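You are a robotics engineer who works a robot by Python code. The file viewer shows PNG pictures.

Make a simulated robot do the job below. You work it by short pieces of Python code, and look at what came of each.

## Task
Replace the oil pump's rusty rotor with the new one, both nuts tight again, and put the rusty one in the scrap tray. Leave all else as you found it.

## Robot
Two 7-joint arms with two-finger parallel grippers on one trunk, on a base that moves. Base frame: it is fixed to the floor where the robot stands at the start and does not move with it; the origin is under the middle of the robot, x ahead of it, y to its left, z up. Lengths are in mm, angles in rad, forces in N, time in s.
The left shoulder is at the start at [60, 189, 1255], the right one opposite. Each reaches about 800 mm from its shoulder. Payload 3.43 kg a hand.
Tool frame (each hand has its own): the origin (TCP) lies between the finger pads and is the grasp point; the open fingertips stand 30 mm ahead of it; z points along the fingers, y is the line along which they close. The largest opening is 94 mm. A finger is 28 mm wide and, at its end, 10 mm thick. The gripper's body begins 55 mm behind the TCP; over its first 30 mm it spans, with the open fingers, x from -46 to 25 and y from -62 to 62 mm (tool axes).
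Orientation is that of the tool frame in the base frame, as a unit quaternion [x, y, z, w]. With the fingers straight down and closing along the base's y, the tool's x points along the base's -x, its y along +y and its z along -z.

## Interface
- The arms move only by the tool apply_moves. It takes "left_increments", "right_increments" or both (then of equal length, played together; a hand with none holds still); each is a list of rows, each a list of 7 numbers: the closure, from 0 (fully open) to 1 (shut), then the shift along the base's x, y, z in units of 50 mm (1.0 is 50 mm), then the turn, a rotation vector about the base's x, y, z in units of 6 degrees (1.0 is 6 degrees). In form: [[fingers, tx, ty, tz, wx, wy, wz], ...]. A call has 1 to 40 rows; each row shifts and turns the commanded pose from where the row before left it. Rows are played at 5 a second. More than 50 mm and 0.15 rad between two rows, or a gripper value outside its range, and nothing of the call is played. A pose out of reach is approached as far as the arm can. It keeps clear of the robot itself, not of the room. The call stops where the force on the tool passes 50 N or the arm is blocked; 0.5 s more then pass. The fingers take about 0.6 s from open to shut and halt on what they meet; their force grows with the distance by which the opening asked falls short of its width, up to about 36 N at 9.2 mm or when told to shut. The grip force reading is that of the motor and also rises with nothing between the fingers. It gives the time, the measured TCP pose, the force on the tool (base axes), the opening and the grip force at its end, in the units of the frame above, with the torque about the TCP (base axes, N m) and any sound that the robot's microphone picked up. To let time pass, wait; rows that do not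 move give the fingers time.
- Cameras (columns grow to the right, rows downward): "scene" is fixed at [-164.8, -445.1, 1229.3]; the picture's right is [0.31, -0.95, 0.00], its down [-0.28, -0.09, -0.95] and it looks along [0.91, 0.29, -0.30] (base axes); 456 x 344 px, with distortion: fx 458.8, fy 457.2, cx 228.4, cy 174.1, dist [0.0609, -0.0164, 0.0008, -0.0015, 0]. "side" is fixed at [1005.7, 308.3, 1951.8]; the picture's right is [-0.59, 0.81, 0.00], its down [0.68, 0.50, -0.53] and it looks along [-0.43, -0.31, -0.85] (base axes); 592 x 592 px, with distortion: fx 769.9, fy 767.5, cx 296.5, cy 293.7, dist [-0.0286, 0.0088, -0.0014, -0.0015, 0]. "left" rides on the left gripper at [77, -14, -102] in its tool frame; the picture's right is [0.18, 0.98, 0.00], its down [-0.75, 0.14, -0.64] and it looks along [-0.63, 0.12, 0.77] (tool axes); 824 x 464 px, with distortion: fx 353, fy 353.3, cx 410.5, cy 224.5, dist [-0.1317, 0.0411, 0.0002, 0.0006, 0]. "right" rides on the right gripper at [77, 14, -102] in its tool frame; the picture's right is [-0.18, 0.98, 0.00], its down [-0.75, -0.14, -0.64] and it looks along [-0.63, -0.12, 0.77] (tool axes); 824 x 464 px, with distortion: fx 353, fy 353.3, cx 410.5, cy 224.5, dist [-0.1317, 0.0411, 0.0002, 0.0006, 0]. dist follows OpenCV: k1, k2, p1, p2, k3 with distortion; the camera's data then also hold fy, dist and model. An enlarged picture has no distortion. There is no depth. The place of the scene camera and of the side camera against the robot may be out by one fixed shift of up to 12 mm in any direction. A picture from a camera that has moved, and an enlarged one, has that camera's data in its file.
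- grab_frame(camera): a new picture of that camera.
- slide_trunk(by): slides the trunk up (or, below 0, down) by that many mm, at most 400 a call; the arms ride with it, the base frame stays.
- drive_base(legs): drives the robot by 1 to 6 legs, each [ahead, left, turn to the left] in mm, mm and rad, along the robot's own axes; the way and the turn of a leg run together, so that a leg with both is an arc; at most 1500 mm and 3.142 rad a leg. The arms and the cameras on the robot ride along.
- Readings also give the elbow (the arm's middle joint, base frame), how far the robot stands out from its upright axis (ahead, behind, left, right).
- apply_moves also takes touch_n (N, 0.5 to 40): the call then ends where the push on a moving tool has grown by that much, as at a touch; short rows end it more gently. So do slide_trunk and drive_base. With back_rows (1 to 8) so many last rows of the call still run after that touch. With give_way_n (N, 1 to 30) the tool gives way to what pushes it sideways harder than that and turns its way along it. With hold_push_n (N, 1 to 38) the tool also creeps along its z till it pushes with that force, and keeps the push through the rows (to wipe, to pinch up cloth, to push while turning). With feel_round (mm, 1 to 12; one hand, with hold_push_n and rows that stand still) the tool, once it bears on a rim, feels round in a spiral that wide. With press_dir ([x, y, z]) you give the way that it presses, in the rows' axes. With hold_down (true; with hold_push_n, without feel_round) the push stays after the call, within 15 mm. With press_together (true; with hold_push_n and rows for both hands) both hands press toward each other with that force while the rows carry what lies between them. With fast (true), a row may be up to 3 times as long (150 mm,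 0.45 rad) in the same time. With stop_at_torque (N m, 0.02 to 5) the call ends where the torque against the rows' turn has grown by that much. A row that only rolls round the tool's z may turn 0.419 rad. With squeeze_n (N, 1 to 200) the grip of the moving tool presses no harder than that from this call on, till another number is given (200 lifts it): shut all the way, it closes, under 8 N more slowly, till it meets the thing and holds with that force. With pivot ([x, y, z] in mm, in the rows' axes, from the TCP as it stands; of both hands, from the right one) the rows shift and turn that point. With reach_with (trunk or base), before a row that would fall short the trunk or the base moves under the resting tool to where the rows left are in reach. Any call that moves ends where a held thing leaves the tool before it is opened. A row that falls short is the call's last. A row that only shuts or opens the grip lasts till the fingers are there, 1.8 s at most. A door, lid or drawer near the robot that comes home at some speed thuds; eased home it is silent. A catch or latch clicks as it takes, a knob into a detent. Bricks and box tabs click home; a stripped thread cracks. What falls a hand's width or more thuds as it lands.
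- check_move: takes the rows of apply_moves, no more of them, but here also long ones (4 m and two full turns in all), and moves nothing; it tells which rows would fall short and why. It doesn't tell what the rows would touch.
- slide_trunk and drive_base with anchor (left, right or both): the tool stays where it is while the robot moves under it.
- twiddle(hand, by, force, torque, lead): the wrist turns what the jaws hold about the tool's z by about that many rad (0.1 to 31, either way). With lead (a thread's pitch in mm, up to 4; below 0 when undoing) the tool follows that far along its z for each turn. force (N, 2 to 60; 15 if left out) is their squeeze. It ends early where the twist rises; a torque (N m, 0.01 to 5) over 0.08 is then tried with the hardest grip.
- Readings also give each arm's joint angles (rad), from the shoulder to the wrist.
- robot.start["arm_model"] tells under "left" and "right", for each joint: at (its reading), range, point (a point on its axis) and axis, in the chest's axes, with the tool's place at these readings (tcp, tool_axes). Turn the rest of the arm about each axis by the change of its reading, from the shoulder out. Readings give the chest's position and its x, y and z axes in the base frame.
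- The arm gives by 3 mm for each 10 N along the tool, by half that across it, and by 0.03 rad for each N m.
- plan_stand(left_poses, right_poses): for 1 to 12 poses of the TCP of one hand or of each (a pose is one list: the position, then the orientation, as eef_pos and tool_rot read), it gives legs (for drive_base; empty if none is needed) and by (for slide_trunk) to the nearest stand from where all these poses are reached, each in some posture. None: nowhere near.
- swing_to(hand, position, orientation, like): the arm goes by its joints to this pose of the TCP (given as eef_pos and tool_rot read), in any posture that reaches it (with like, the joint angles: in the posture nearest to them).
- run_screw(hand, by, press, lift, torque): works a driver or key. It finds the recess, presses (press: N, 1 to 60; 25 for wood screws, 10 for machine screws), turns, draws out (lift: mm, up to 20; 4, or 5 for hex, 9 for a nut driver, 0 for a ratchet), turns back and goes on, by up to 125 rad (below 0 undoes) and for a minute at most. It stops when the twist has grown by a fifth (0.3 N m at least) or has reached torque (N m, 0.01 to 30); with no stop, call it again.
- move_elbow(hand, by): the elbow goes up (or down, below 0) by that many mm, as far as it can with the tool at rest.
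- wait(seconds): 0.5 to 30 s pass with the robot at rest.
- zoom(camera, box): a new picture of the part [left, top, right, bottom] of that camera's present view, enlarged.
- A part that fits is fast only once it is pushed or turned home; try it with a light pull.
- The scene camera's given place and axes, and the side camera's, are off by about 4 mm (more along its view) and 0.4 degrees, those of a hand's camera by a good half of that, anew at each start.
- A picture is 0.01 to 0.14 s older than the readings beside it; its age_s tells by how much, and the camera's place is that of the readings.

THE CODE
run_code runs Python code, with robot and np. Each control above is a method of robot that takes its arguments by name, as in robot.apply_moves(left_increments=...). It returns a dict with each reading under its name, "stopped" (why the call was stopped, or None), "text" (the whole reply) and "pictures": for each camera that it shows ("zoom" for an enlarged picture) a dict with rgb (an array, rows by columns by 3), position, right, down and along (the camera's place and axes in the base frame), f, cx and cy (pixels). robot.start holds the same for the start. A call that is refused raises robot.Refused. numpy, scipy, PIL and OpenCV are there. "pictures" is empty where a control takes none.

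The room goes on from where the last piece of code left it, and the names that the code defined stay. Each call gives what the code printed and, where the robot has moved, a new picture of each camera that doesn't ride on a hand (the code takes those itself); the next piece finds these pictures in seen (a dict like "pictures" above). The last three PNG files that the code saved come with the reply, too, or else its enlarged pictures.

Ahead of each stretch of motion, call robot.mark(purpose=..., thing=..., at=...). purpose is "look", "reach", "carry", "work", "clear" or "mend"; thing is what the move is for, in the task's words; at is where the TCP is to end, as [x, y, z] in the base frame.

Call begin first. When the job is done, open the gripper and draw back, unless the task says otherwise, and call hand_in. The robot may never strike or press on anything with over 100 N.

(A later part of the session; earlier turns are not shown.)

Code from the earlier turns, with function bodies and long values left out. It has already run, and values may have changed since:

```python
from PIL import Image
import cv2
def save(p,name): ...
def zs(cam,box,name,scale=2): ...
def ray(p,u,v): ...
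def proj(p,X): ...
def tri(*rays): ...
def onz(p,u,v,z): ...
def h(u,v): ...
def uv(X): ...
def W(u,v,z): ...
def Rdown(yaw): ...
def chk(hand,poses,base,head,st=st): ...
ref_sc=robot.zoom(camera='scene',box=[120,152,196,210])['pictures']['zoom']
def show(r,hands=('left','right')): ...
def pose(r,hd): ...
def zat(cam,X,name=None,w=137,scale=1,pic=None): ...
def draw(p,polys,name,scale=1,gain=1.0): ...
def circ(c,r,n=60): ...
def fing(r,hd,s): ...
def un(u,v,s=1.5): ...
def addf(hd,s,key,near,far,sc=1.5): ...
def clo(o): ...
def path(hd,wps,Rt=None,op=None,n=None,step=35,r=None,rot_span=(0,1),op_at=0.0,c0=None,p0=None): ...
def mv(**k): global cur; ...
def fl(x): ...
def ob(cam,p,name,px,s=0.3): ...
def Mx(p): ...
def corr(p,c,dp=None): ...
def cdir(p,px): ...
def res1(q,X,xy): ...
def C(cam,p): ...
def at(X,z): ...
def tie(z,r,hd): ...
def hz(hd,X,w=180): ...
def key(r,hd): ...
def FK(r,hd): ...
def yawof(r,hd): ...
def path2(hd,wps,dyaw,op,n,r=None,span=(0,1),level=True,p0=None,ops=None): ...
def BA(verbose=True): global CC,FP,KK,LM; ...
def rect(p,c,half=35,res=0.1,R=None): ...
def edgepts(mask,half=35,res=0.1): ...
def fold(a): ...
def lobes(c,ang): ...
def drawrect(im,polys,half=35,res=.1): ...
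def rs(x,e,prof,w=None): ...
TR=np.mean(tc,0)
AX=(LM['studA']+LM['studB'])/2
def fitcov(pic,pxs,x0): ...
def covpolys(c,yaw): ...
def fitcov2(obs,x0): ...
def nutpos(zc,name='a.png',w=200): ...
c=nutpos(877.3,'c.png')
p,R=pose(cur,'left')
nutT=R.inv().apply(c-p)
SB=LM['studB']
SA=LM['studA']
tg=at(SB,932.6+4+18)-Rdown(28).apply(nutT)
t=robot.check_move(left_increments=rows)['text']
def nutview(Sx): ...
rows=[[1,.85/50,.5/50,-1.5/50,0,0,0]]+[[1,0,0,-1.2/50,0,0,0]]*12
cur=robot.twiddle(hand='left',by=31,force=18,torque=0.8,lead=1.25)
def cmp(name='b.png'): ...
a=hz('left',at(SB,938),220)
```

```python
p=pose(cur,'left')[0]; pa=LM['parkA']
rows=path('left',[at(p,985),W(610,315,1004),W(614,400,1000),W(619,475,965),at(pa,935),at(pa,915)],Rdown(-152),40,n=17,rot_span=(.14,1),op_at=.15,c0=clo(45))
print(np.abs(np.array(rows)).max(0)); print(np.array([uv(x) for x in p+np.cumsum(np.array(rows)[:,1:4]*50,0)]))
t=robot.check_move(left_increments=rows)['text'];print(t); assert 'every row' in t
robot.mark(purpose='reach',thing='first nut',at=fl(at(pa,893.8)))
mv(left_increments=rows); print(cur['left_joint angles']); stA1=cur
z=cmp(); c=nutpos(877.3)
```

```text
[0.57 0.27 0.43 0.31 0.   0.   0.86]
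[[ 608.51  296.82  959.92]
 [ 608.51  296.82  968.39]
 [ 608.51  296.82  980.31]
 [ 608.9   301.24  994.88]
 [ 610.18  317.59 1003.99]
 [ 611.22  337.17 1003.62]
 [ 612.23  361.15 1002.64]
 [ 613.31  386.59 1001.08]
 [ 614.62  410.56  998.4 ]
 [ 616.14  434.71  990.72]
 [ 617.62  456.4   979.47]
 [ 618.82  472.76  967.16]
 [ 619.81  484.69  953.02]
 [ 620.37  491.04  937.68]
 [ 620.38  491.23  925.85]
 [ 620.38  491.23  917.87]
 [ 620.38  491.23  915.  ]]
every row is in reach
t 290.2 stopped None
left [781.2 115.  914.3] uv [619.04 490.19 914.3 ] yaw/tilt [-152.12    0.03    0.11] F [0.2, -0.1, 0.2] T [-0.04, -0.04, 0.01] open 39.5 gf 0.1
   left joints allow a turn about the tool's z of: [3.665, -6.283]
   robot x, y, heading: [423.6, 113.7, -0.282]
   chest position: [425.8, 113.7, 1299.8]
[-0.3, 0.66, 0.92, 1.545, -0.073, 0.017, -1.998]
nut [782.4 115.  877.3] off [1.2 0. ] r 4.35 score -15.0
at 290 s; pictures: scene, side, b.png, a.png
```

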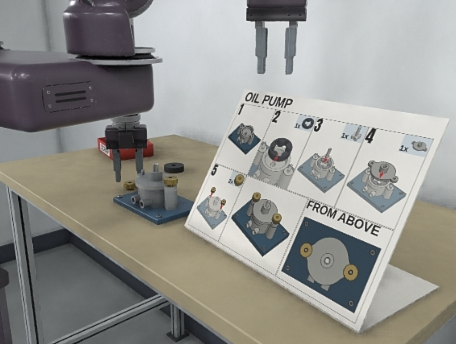

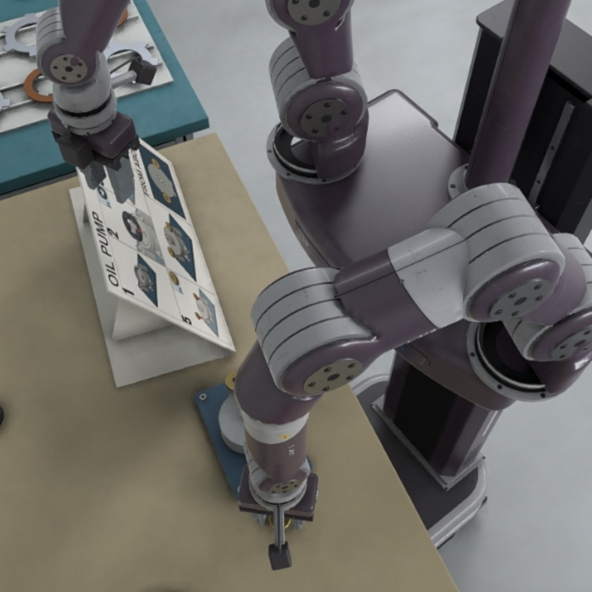

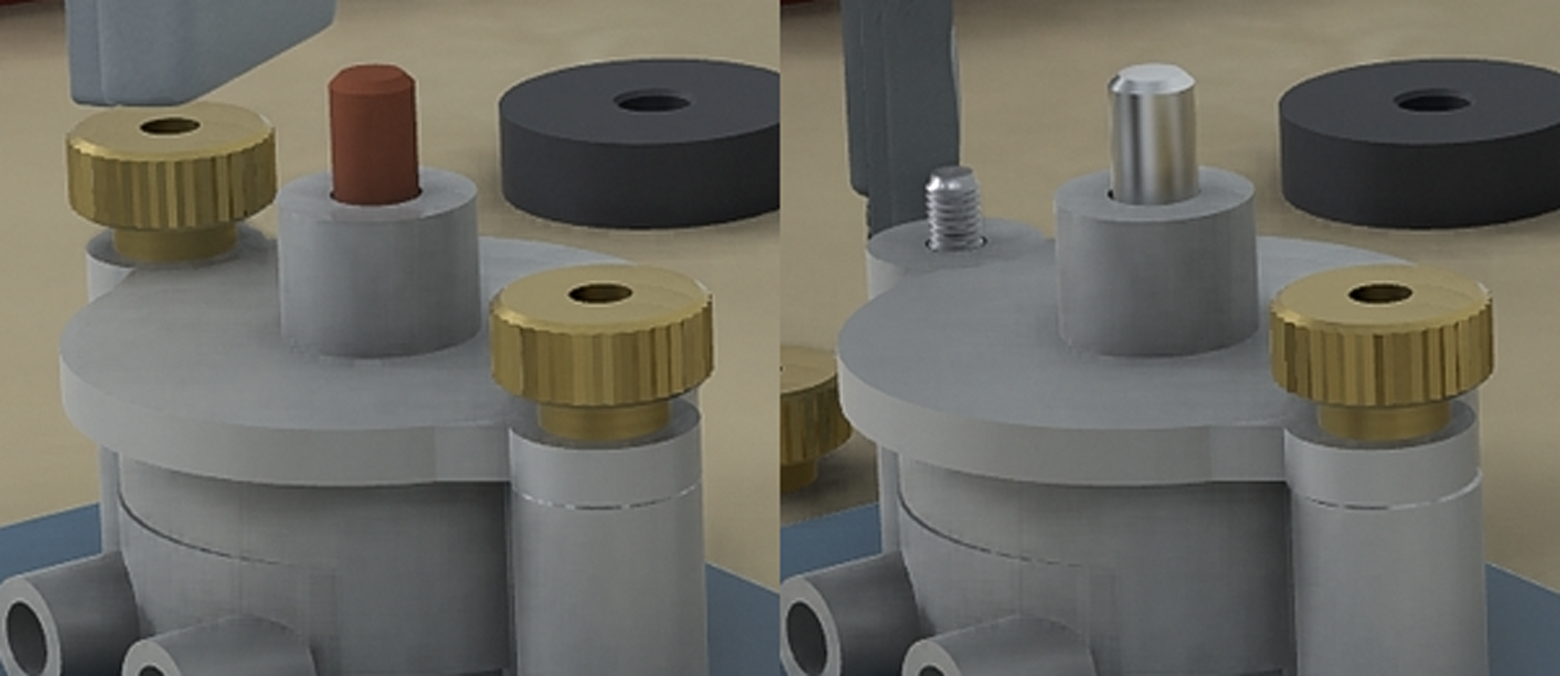

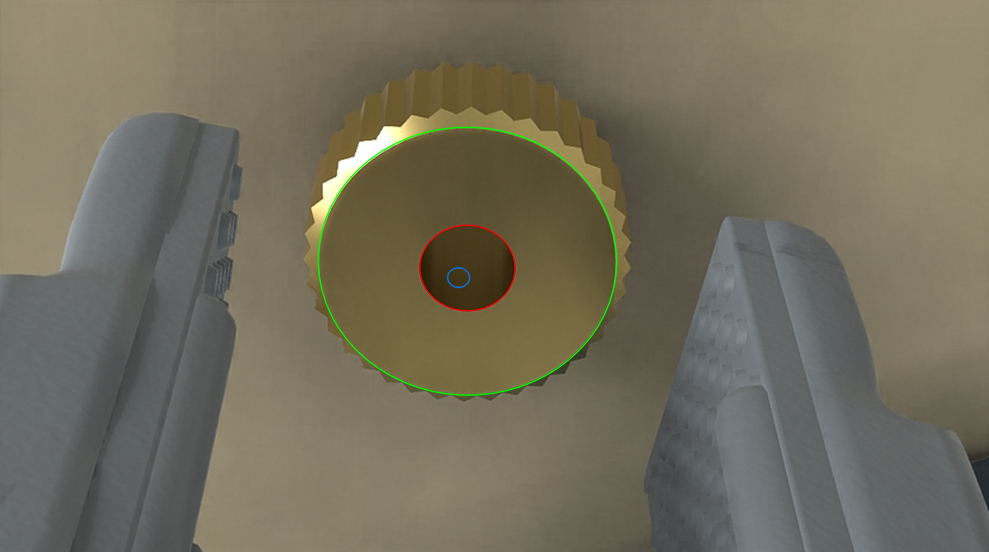

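```python
mv(left_increments=path('left',[at(c,893.8)],None,40,n=3)+[[1,0,0,0,0,0,0]],squeeze_n=200); stA2=cur
assert 27<cur['left_opening']<31 and not cur['stopped']
c=nutpos(877.3,'c.png'); p,R=pose(cur,'left'); nutT=R.inv().apply(c-p); print(nutT)
tg=at(SA,932.6+4+18)-R.apply(nutT); assert np.linalg.norm(tg-at(SA,971))<3.5
rows=path('left',[at(p,930),W(617,470,972),W(610,425,986),at(tg,979),tg],None,0,n=11)
print(np.array([uv(x) for x in p+np.cumsum(np.array(rows)[:,1:4]*50,0)]))
t=robot.check_move(left_increments=rows)['text'];print(t); assert 'every row' in t
robot.mark(purpose='carry',thing='first nut',at=fl(at(SA,962)))
mv(left_increments=rows); stA3=cur; print(cur['left_joint angles'])
vA=nutview(SA)
```

```text
t 291.9 stopped None
left [782.  117.  893.3] uv [618.73 492.32 893.3 ] yaw/tilt [-152.34   -0.2     0.17] F [-0.1, 0.6, 0.0] T [-0.01, 0.01, -0.04] open 28.4 gf 35.5
   left joints allow a turn about the tool's z of: [3.665, -6.283]
   robot x, y, heading: [423.6, 113.7, -0.282]
   chest position: [425.8, 113.7, 1299.7]
nut [782.4 117.4 877.3] off [0.4 0.4] r 4.35 score -15.0
[ 0.47 -0.15 16.  ]
[[618.73 492.32 897.28]
 [618.73 492.32 908.02]
 [618.73 492.32 923.46]
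 [618.59 490.06 942.39]
 [617.79 478.84 963.13]
 [616.24 463.78 975.71]
 [613.03 442.95 983.47]
 [609.72 423.37 985.95]
 [606.48 405.81 981.77]
 [606.02 403.4  975.08]
 [606.02 403.4  970.6 ]]
every row is in reach
t 294.5 stopped None
left [726.7  45.2 971. ] uv [606.74 402.49 971.  ] yaw/tilt [-152.12   -0.14   -0.08] F [1.0, -0.7, -0.8] T [-0.01, 0.0, 0.01] open 28.4 gf 36.1
   left joints allow a turn about the tool's z of: [4.014, -4.712]
   robot x, y, heading: [423.6, 113.7, -0.282]
   chest position: [425.2, 111.2, 1304.0]
[-0.599, 0.513, 0.838, 1.696, -0.017, 0.089, -1.756]
nut by reading [727.08  45.53 955.  ]
at 295 s; pictures: scene, side, a.png, b.png, c.png
```

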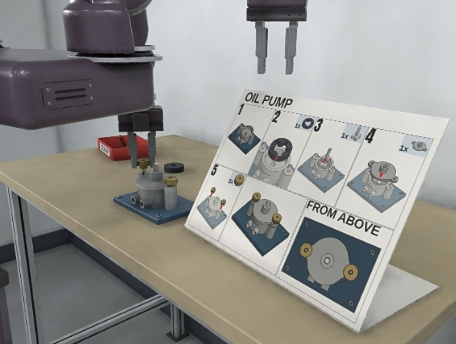

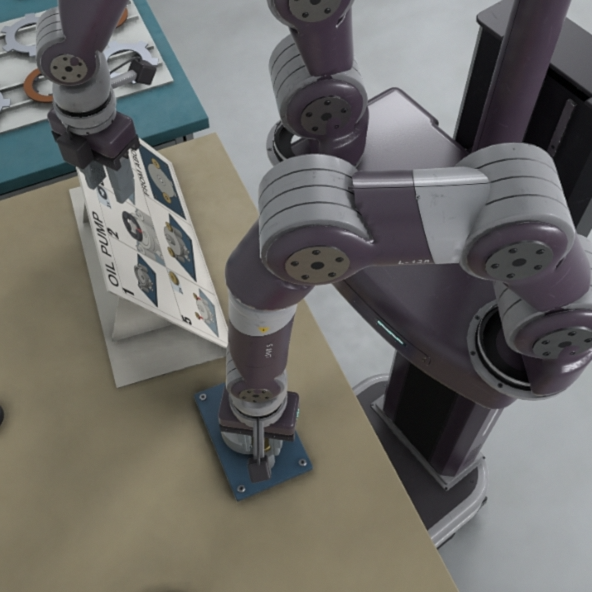

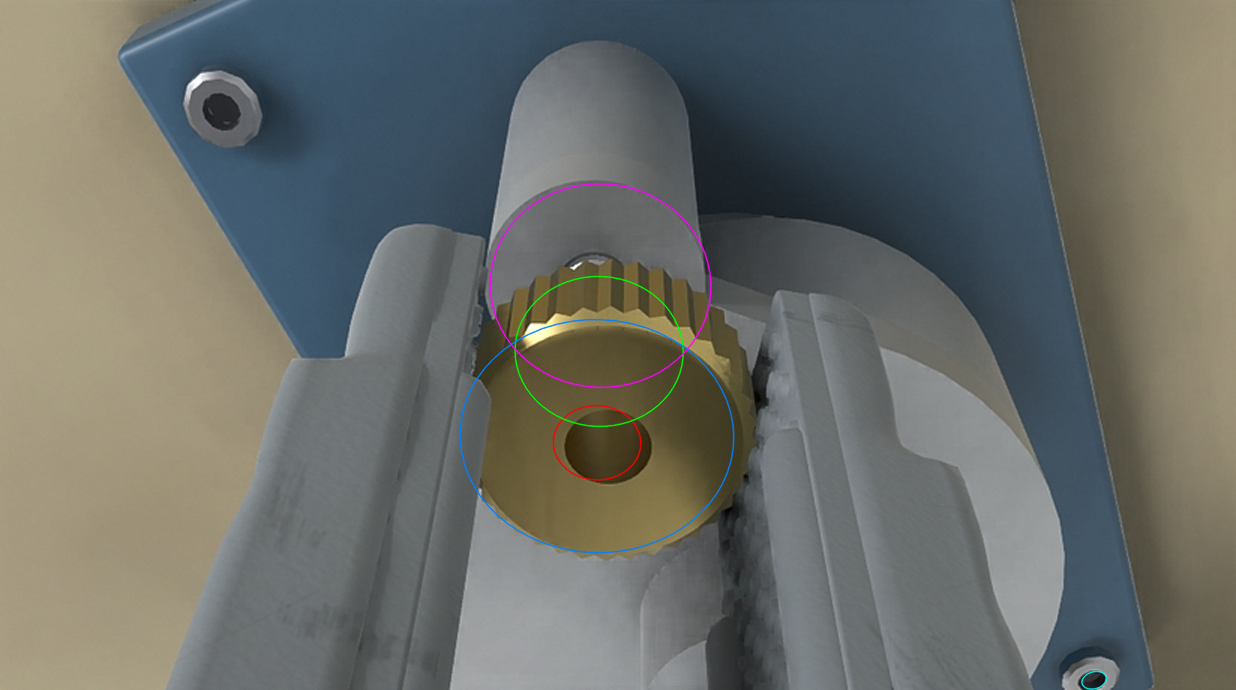

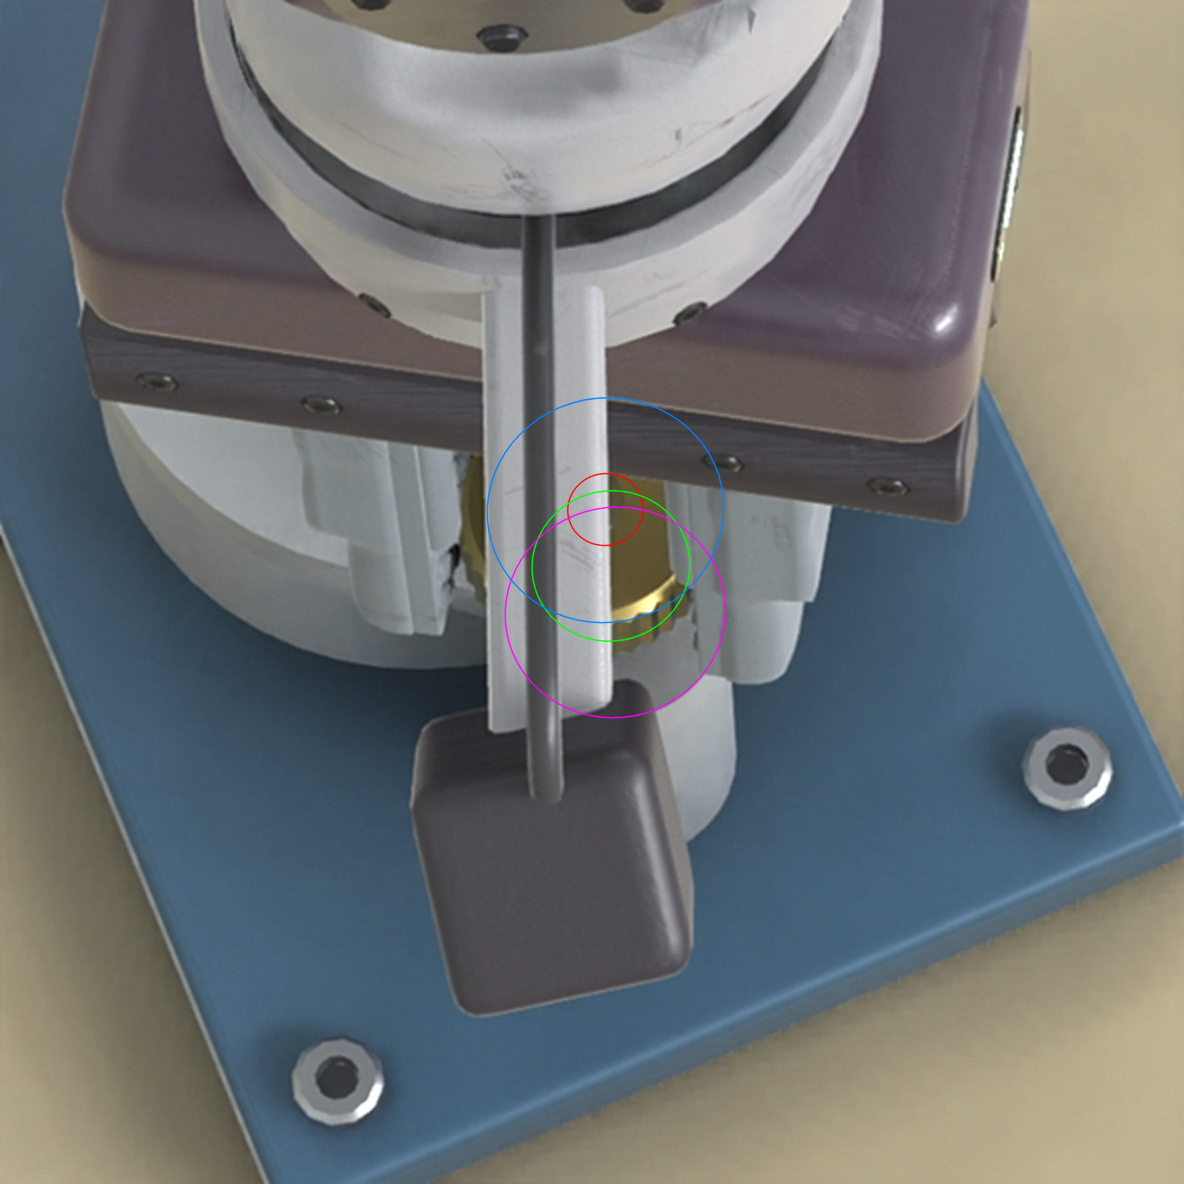

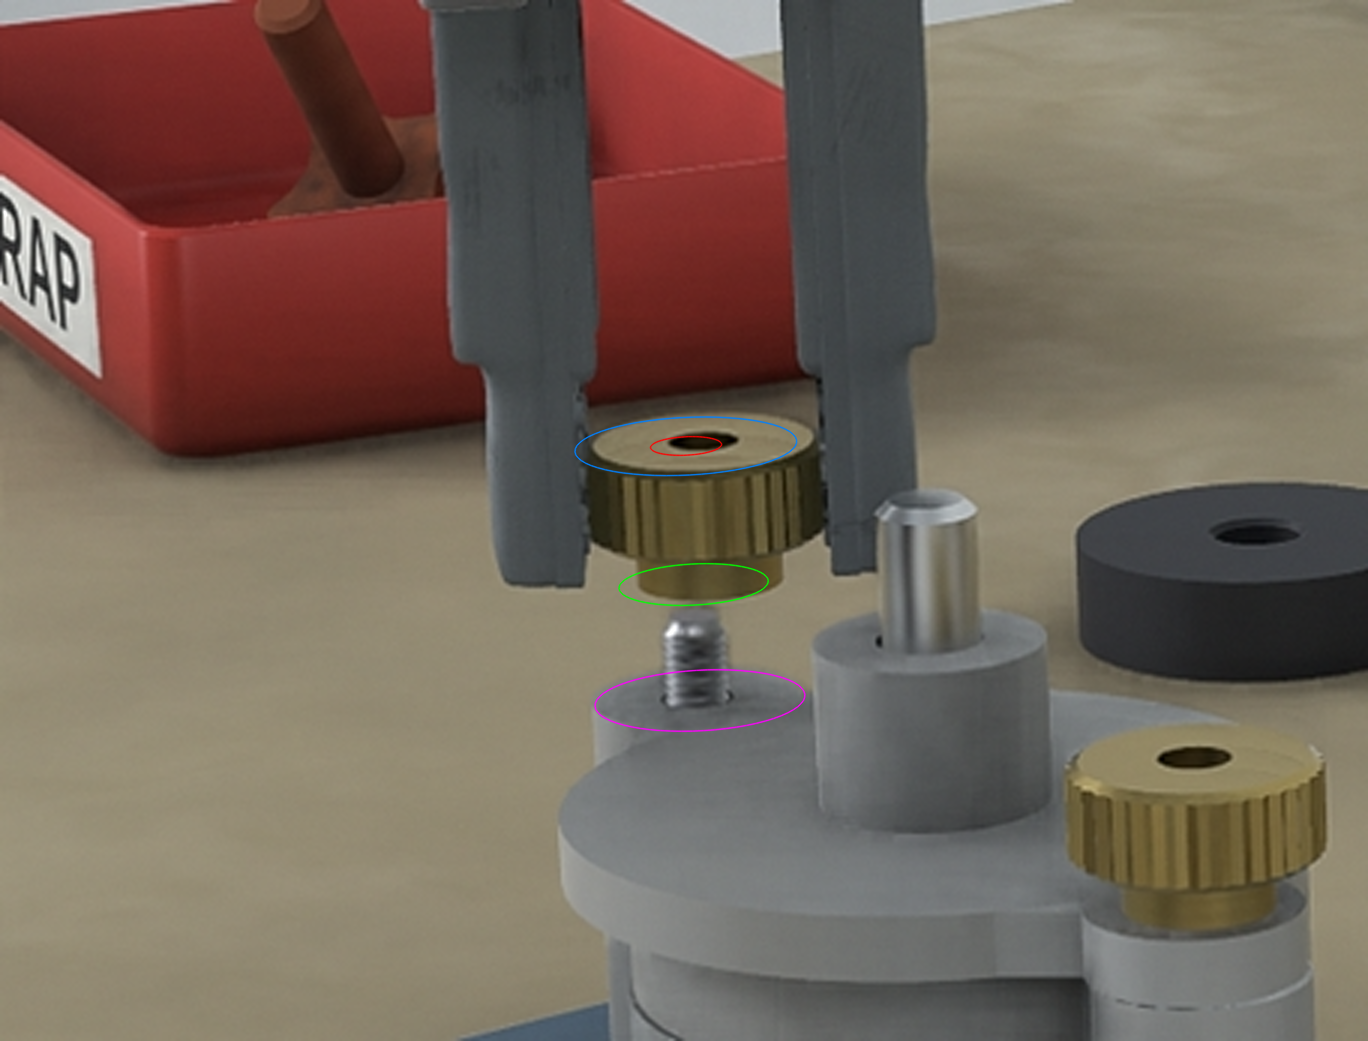

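```python
X,e=tri(ray(C('scene',vA[2]),*un(703,441,3)),ray(C('side',vA[1]),*un(587,498,2))); d=(SA-X)[:2]; print(X,e,d); assert np.linalg.norm(d)<3
rows=[[1,float(d[0]/50),float(d[1]/50),-1.0/50,0,0,0]]+[[1,0,0,-1.2/50,0,0,0]]*13
mv(left_increments=rows,touch_n=3); stA4=cur; print(cur['left_joint angles'])
vA=nutview(SA)
```

```text
[727.36  44.47 955.61] [0.01, 0.01] [-0.44  2.28]
t 297.1 stopped stopped in row 10 (left hand): the force on the tool changed by as much as was asked; the commanded pose now lies on the row's line, as far along as the tool got
left [725.9  46.4 961.2] uv [605.45 403.13 961.2 ] yaw/tilt [-152.12   -0.14   -0.08] F [-2.1, 0.3, -0.6] T [0.01, 0.01, 0.02] open 28.4 gf 36.1
   left joints allow a turn about the tool's z of: [4.014, -4.712]
   robot x, y, heading: [423.6, 113.7, -0.282]
   chest position: [424.9, 111.2, 1304.0]
   stopped in row 10 (left hand): the force on the tool changed by as much as was asked; the commanded pose now lies on the row's line, as far along as the tool got
[-0.595, 0.543, 0.848, 1.677, -0.021, 0.07, -1.756]
nut by reading [726.28  46.73 945.2 ]
at 297 s; pictures: scene, side, a.png, b.png, c.png
```

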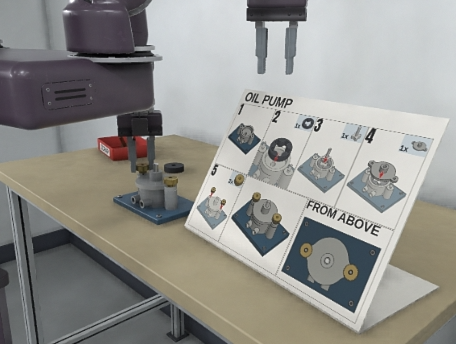

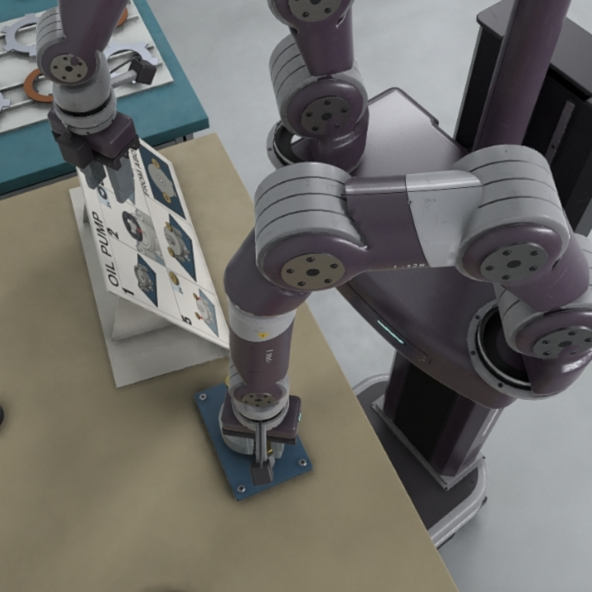

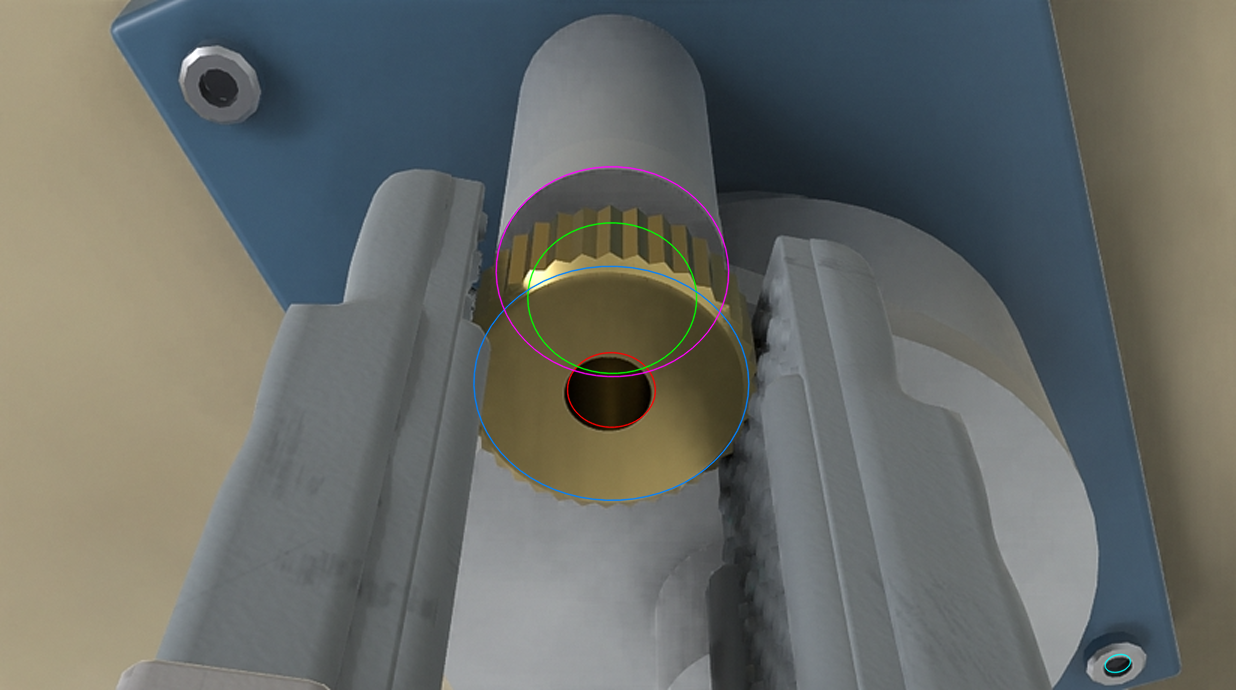

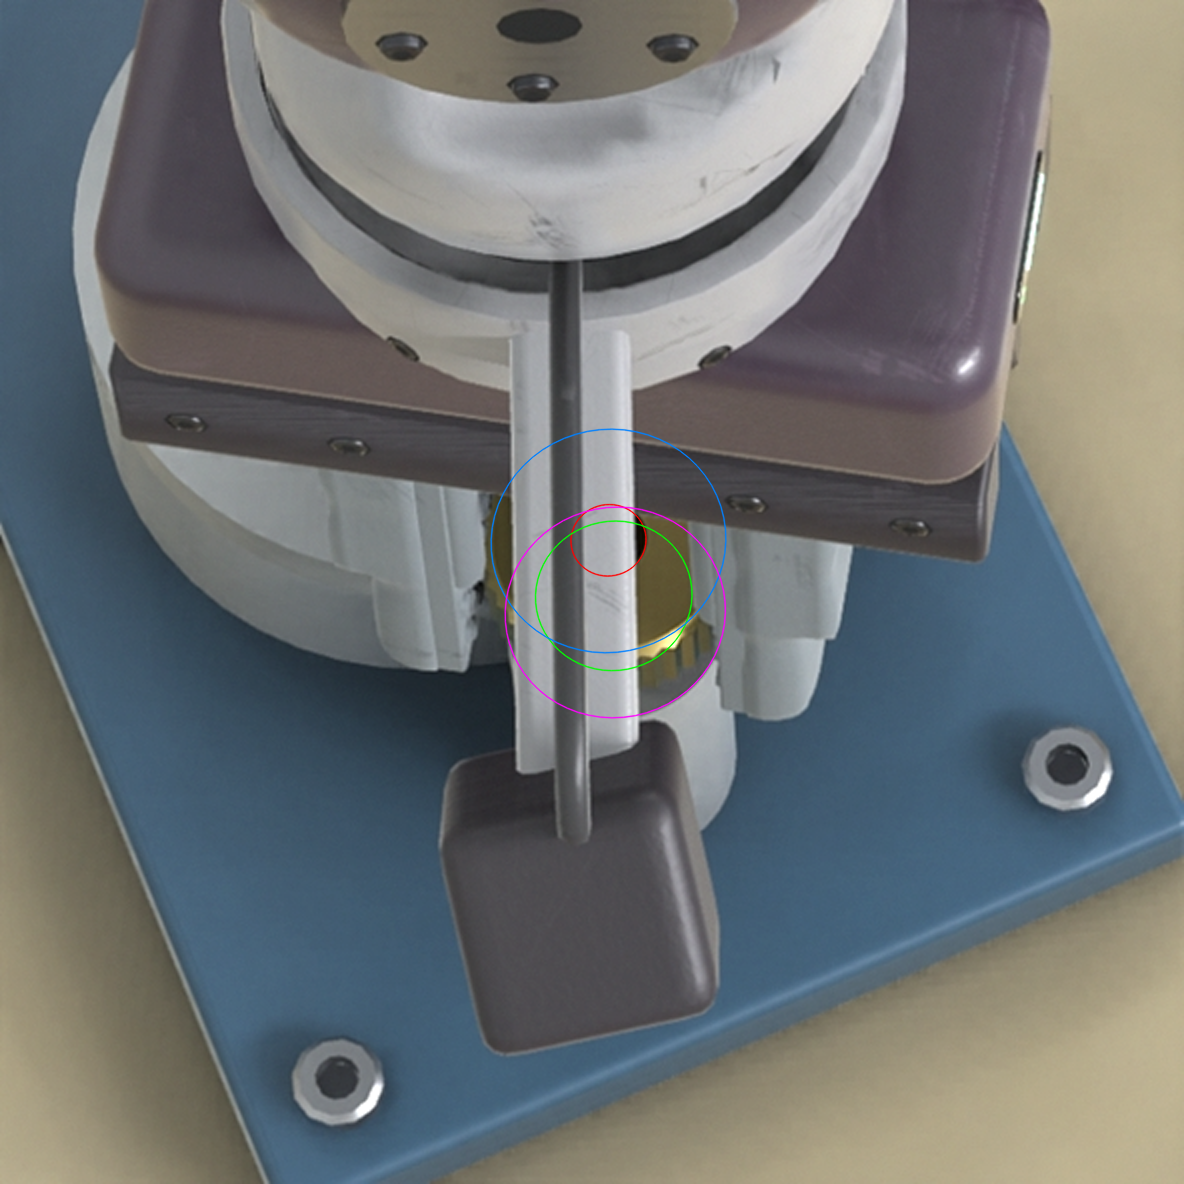

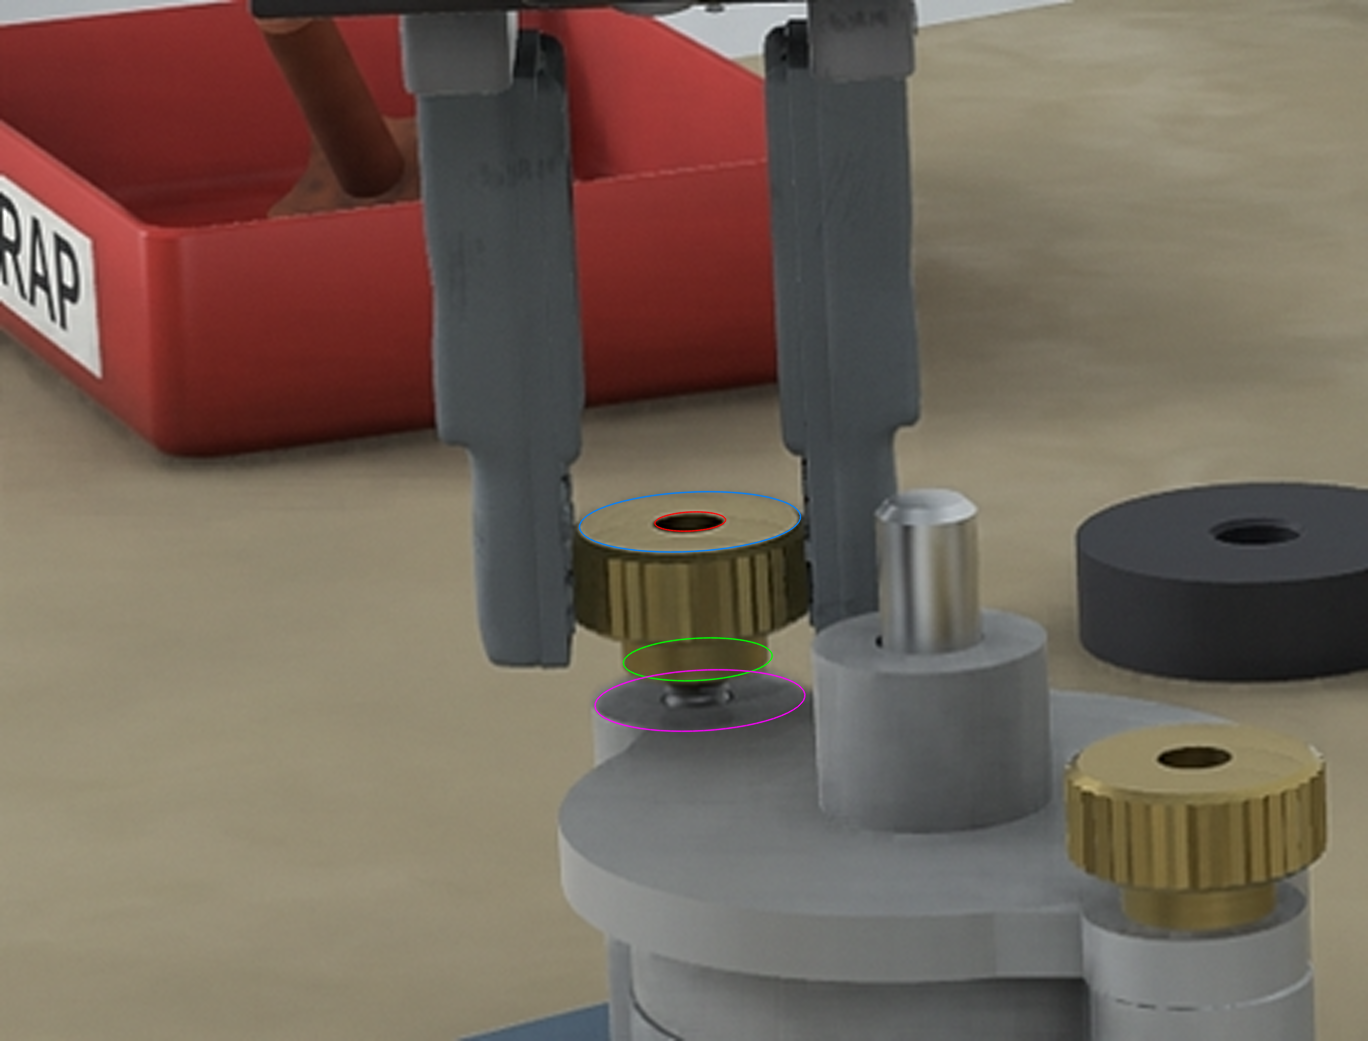

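```python
robot.mark(purpose='work',thing='first nut',at=fl(at(SA,956)))
cur=robot.twiddle(hand='left',by=31,force=36,torque=0.8,lead=1.25); show(cur,['left']); print(cur['left_joint angles'])
z=cmp(); a=hz('left',at(SA,938),220); draw(C('left',a),[circ(LM['nutA'],4.35),circ(SA,3)],'a.png',1.3)
```

```text
t 358.0 stopped it turns too hard, or the strokes slip, at about 0.49 N m
left [726.8  45.9 957.7] uv [606.48 403.15 957.7 ] yaw/tilt [174.16  -0.02   0.34] F [-0.4, -0.6, 0.3] T [0.03, 0.02, -0.03] open 44.7 gf 0.0
   robot x, y, heading: [423.6, 113.7, -0.282]
   chest position: [425.1, 111.1, 1304.0]
   fingers rolled: 26.372
   strokes: 11
   stopped: it turns too hard, or the strokes slip, at about 0.49 N m
[-0.599, 0.71, 0.586, 1.847, -1.161, 0.003, -1.201]
at 358 s; pictures: scene, side, b.png, a.png
```

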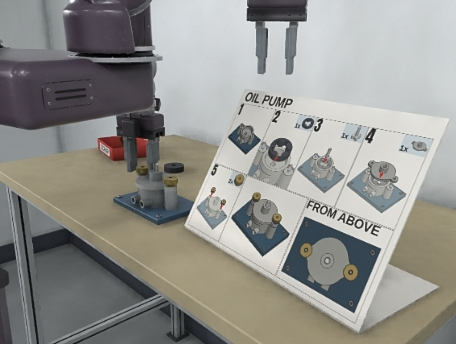

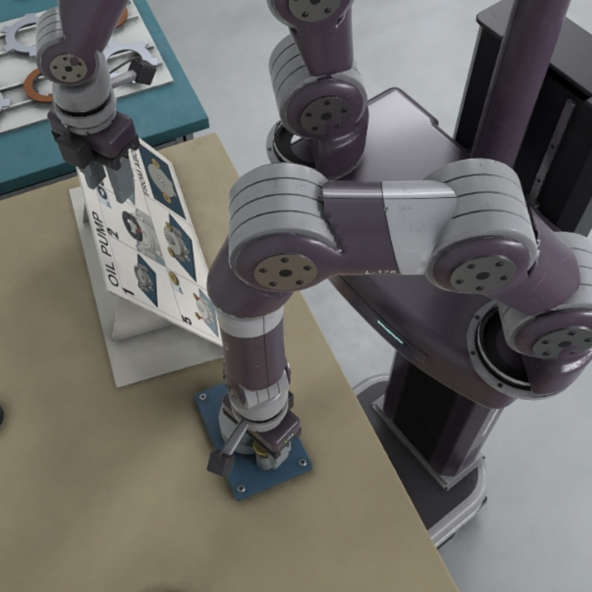

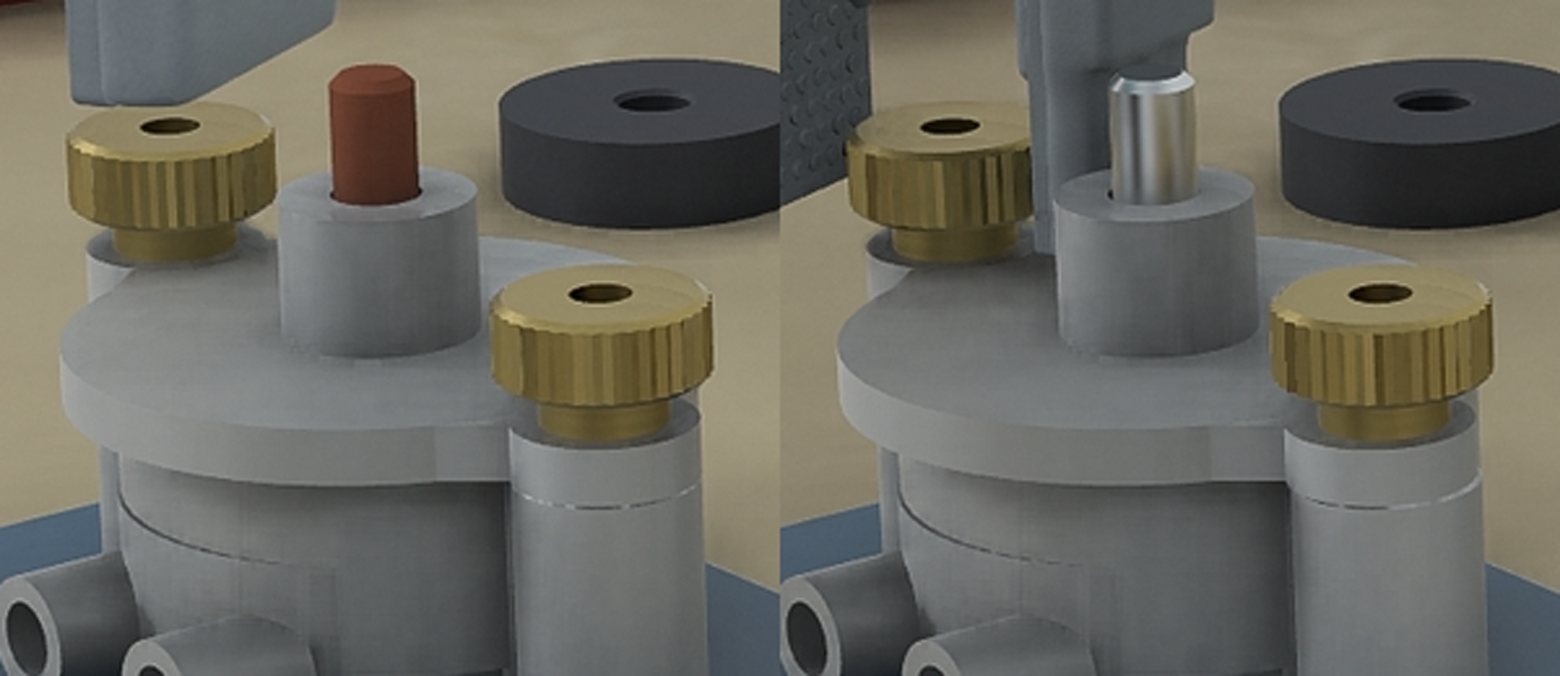

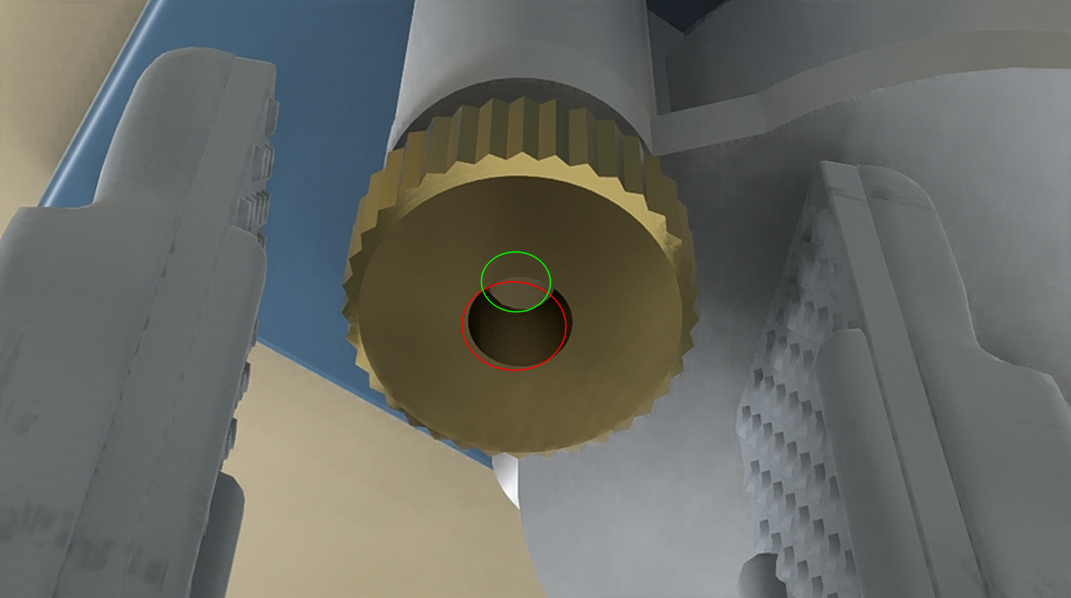

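```python
p=pose(cur,'left')[0]; END=W(650,540,1130); n=18
rows=path2('left',[at(p,990),W(612,470,1025),END],130,94,n,span=(.11,1),ops=[45]*5+[94])
rr=[[0,0,0,0,0,0,0]]*n
print(np.abs(np.array(rows)).max(0))
t=robot.check_move(left_increments=rows,right_increments=rr)['text'];print(t); assert 'every row' in t
robot.mark(purpose='clear',thing='oil pump',at=fl(END))
mv(left_increments=rows,right_increments=rr); print(cur['left_joint angles'])
z=cmp('a.png')
for nm,(r0,r1,c0,c1) in {'nutA':(78,100,120,152),'nutB':(142,164,284,318)}.items():
    out=[]
    for im in (ref_sc,z):
        g=im['rgb'][r0:r1,c0:c1].astype(float).mean(2)[4:-4]; w=np.clip((np.median(g[-2:])*.6-g)/10,0,1); out.append((w.sum(1)*np.arange(len(g))).sum()/w.sum())
    print(nm,'height change mm',(out[0]-out[1])/2.6)
zat('scene',at(TR,900),'b.png',w=90,scale=2); zat('side',at(AX,920),'c.png',w=150,scale=1.2)
```

```text
[0.52 0.25 0.36 0.29 0.   0.   1.44]
every row is in reach
Traceback (most recent call last):
  File "code69", line 7, in <module>
    mv(left_increments=rows,right_increments=rr); print(cur['left_joint angles'])
    ~~^^^^^^^^^^^^^^^^^^^^^^^^^^^^^^^^^^^^^^^^^^
  File "code16", line 27, in mv
    cur=robot.apply_moves(**k); show(cur,[hd for hd in('left','right') if hd+'_increments' in k]); return cur
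Refused: row 4 steps farther than a row can; nothing moved
at 358 s; pictures: scene, side
```

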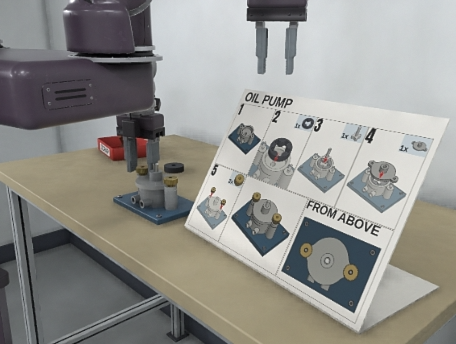

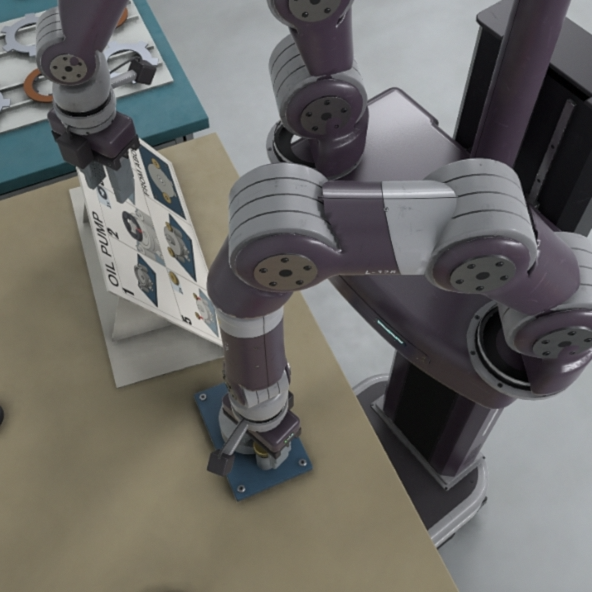

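```python
rows=path2('left',[at(p,990),W(612,470,1025),END],124,94,n,span=(.11,1),ops=[45]*5+[94])
t=robot.check_move(left_increments=rows,right_increments=rr)['text'];print(t); assert 'every row' in t
robot.mark(purpose='clear',thing='oil pump',at=fl(END))
mv(left_increments=rows,right_increments=rr); print(cur['left_joint angles'])
z=cmp('a.png')
for nm,(r0,r1,c0,c1) in {'nutA':(78,100,120,152),'nutB':(142,164,284,318)}.items():
    out=[]
    for im in (ref_sc,z):
        g=im['rgb'][r0:r1,c0:c1].astype(float).mean(2)[4:-4]; w=np.clip((np.median(g[-2:])*.6-g)/10,0,1); out.append((w.sum(1)*np.arange(len(g))).sum()/w.sum())
    print(nm,'height change mm',(out[0]-out[1])/2.6)
_=zat('scene',at(TR,900),'b.png',w=90,scale=2); _=zat('side',at(AX,920),'c.png',w=150,scale=1.2)
```

```text
every row is in reach
t 363.0 stopped None
left [ 832.   143.1 1129.5] uv [ 648.98  539.93 1129.5 ] yaw/tilt [-62.26   0.41  -0.02] F [0.0, -0.3, 0.4] T [0.01, 0.0, 0.03] open 93.8 gf 0.0
right [ 628.8 -271.8 1196.6] uv [ 680.46   79.01 1196.6 ] yaw/tilt [ 6.3  -0.01 -0.11] F [-0.1, -0.1, 0.1] T [0.04, 0.0, -0.01] open 94.3 gf 0.0
   left joints allow a turn about the tool's z of: [2.269, -3.665]
   right joints allow a turn about the tool's z of: [3.84, -2.094]
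   robot x, y, heading: [423.6, 113.7, -0.282]
   chest position: [425.8, 112.8, 1302.9]
[-0.14, 0.648, -0.3, 2.363, 0.009, 0.435, -0.672]
nutA height change mm -0.033629957034649625
nutB height change mm -0.029611488758311072
at 363 s; pictures: scene, side, a.png, b.png, c.png
```

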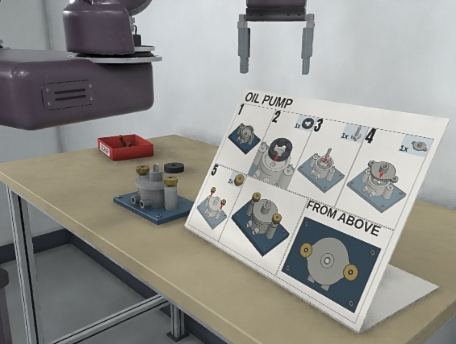

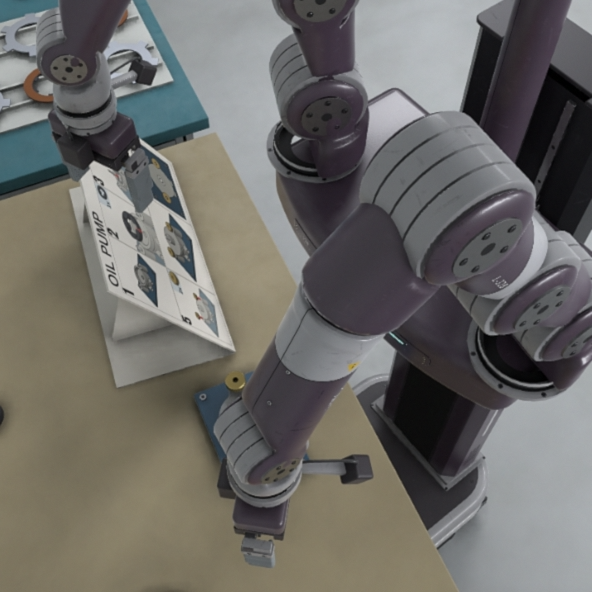

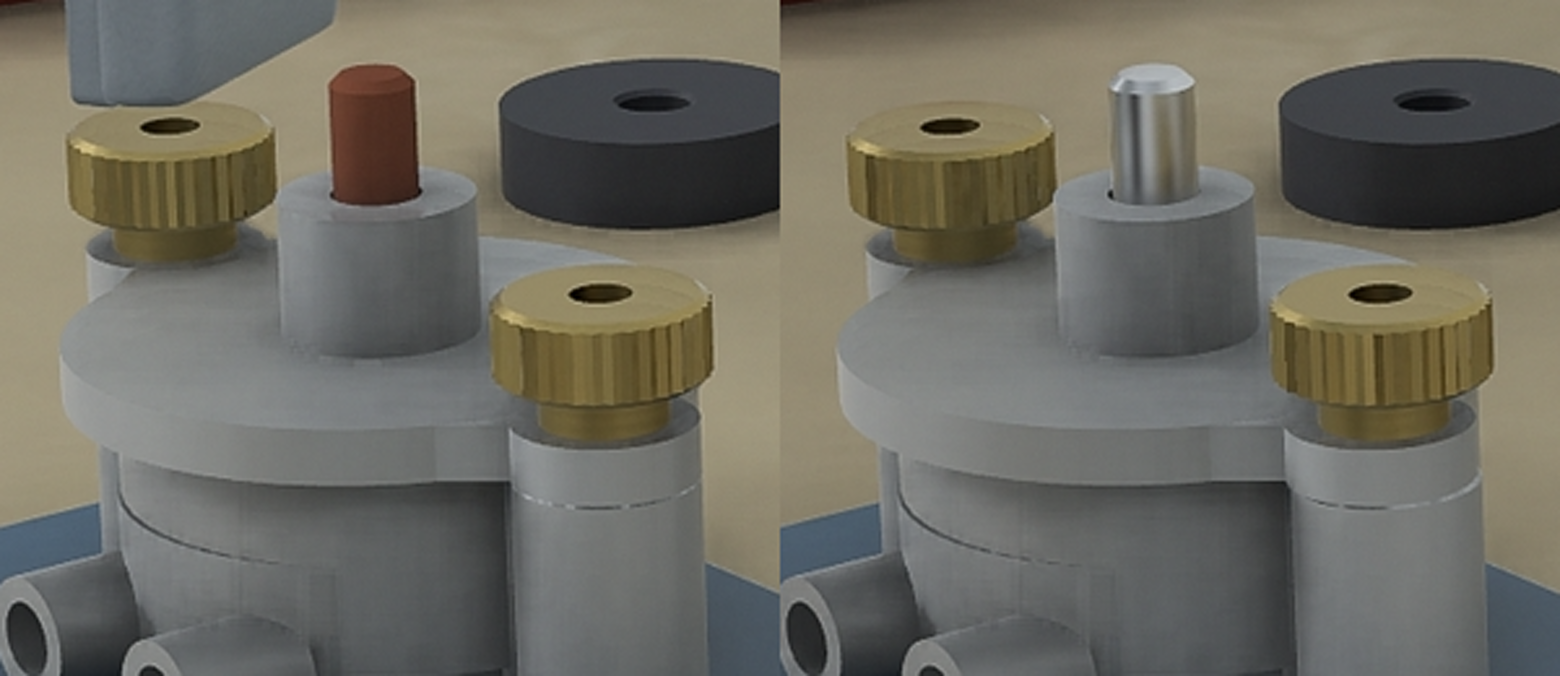

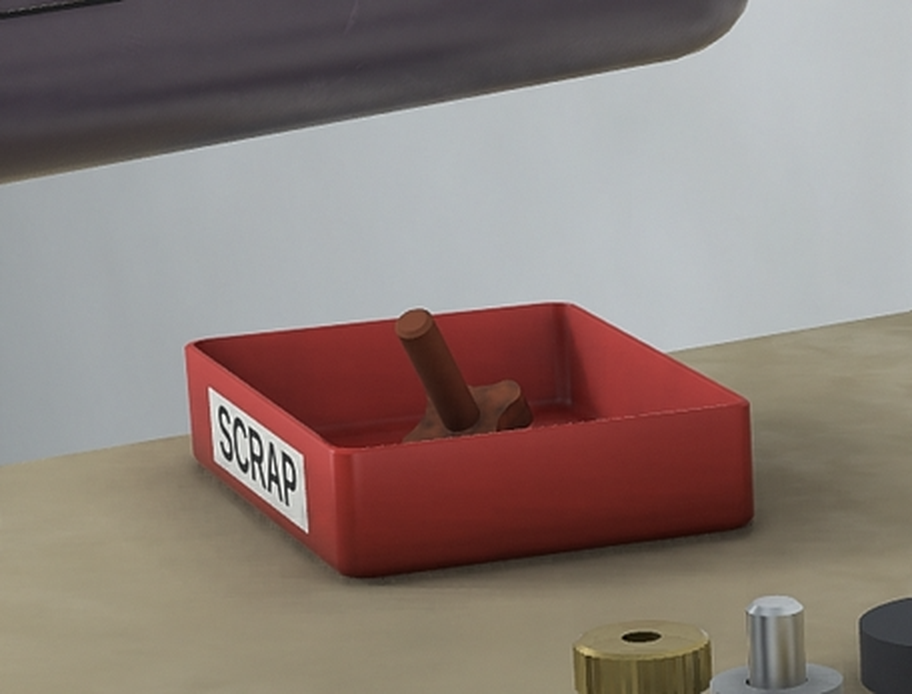

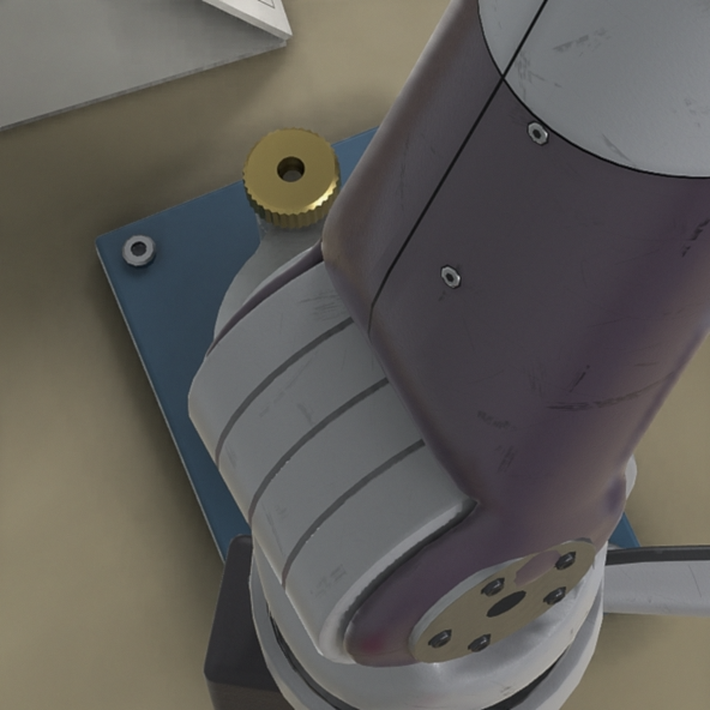

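Request:
hand_in()

```text
Handed in.
```

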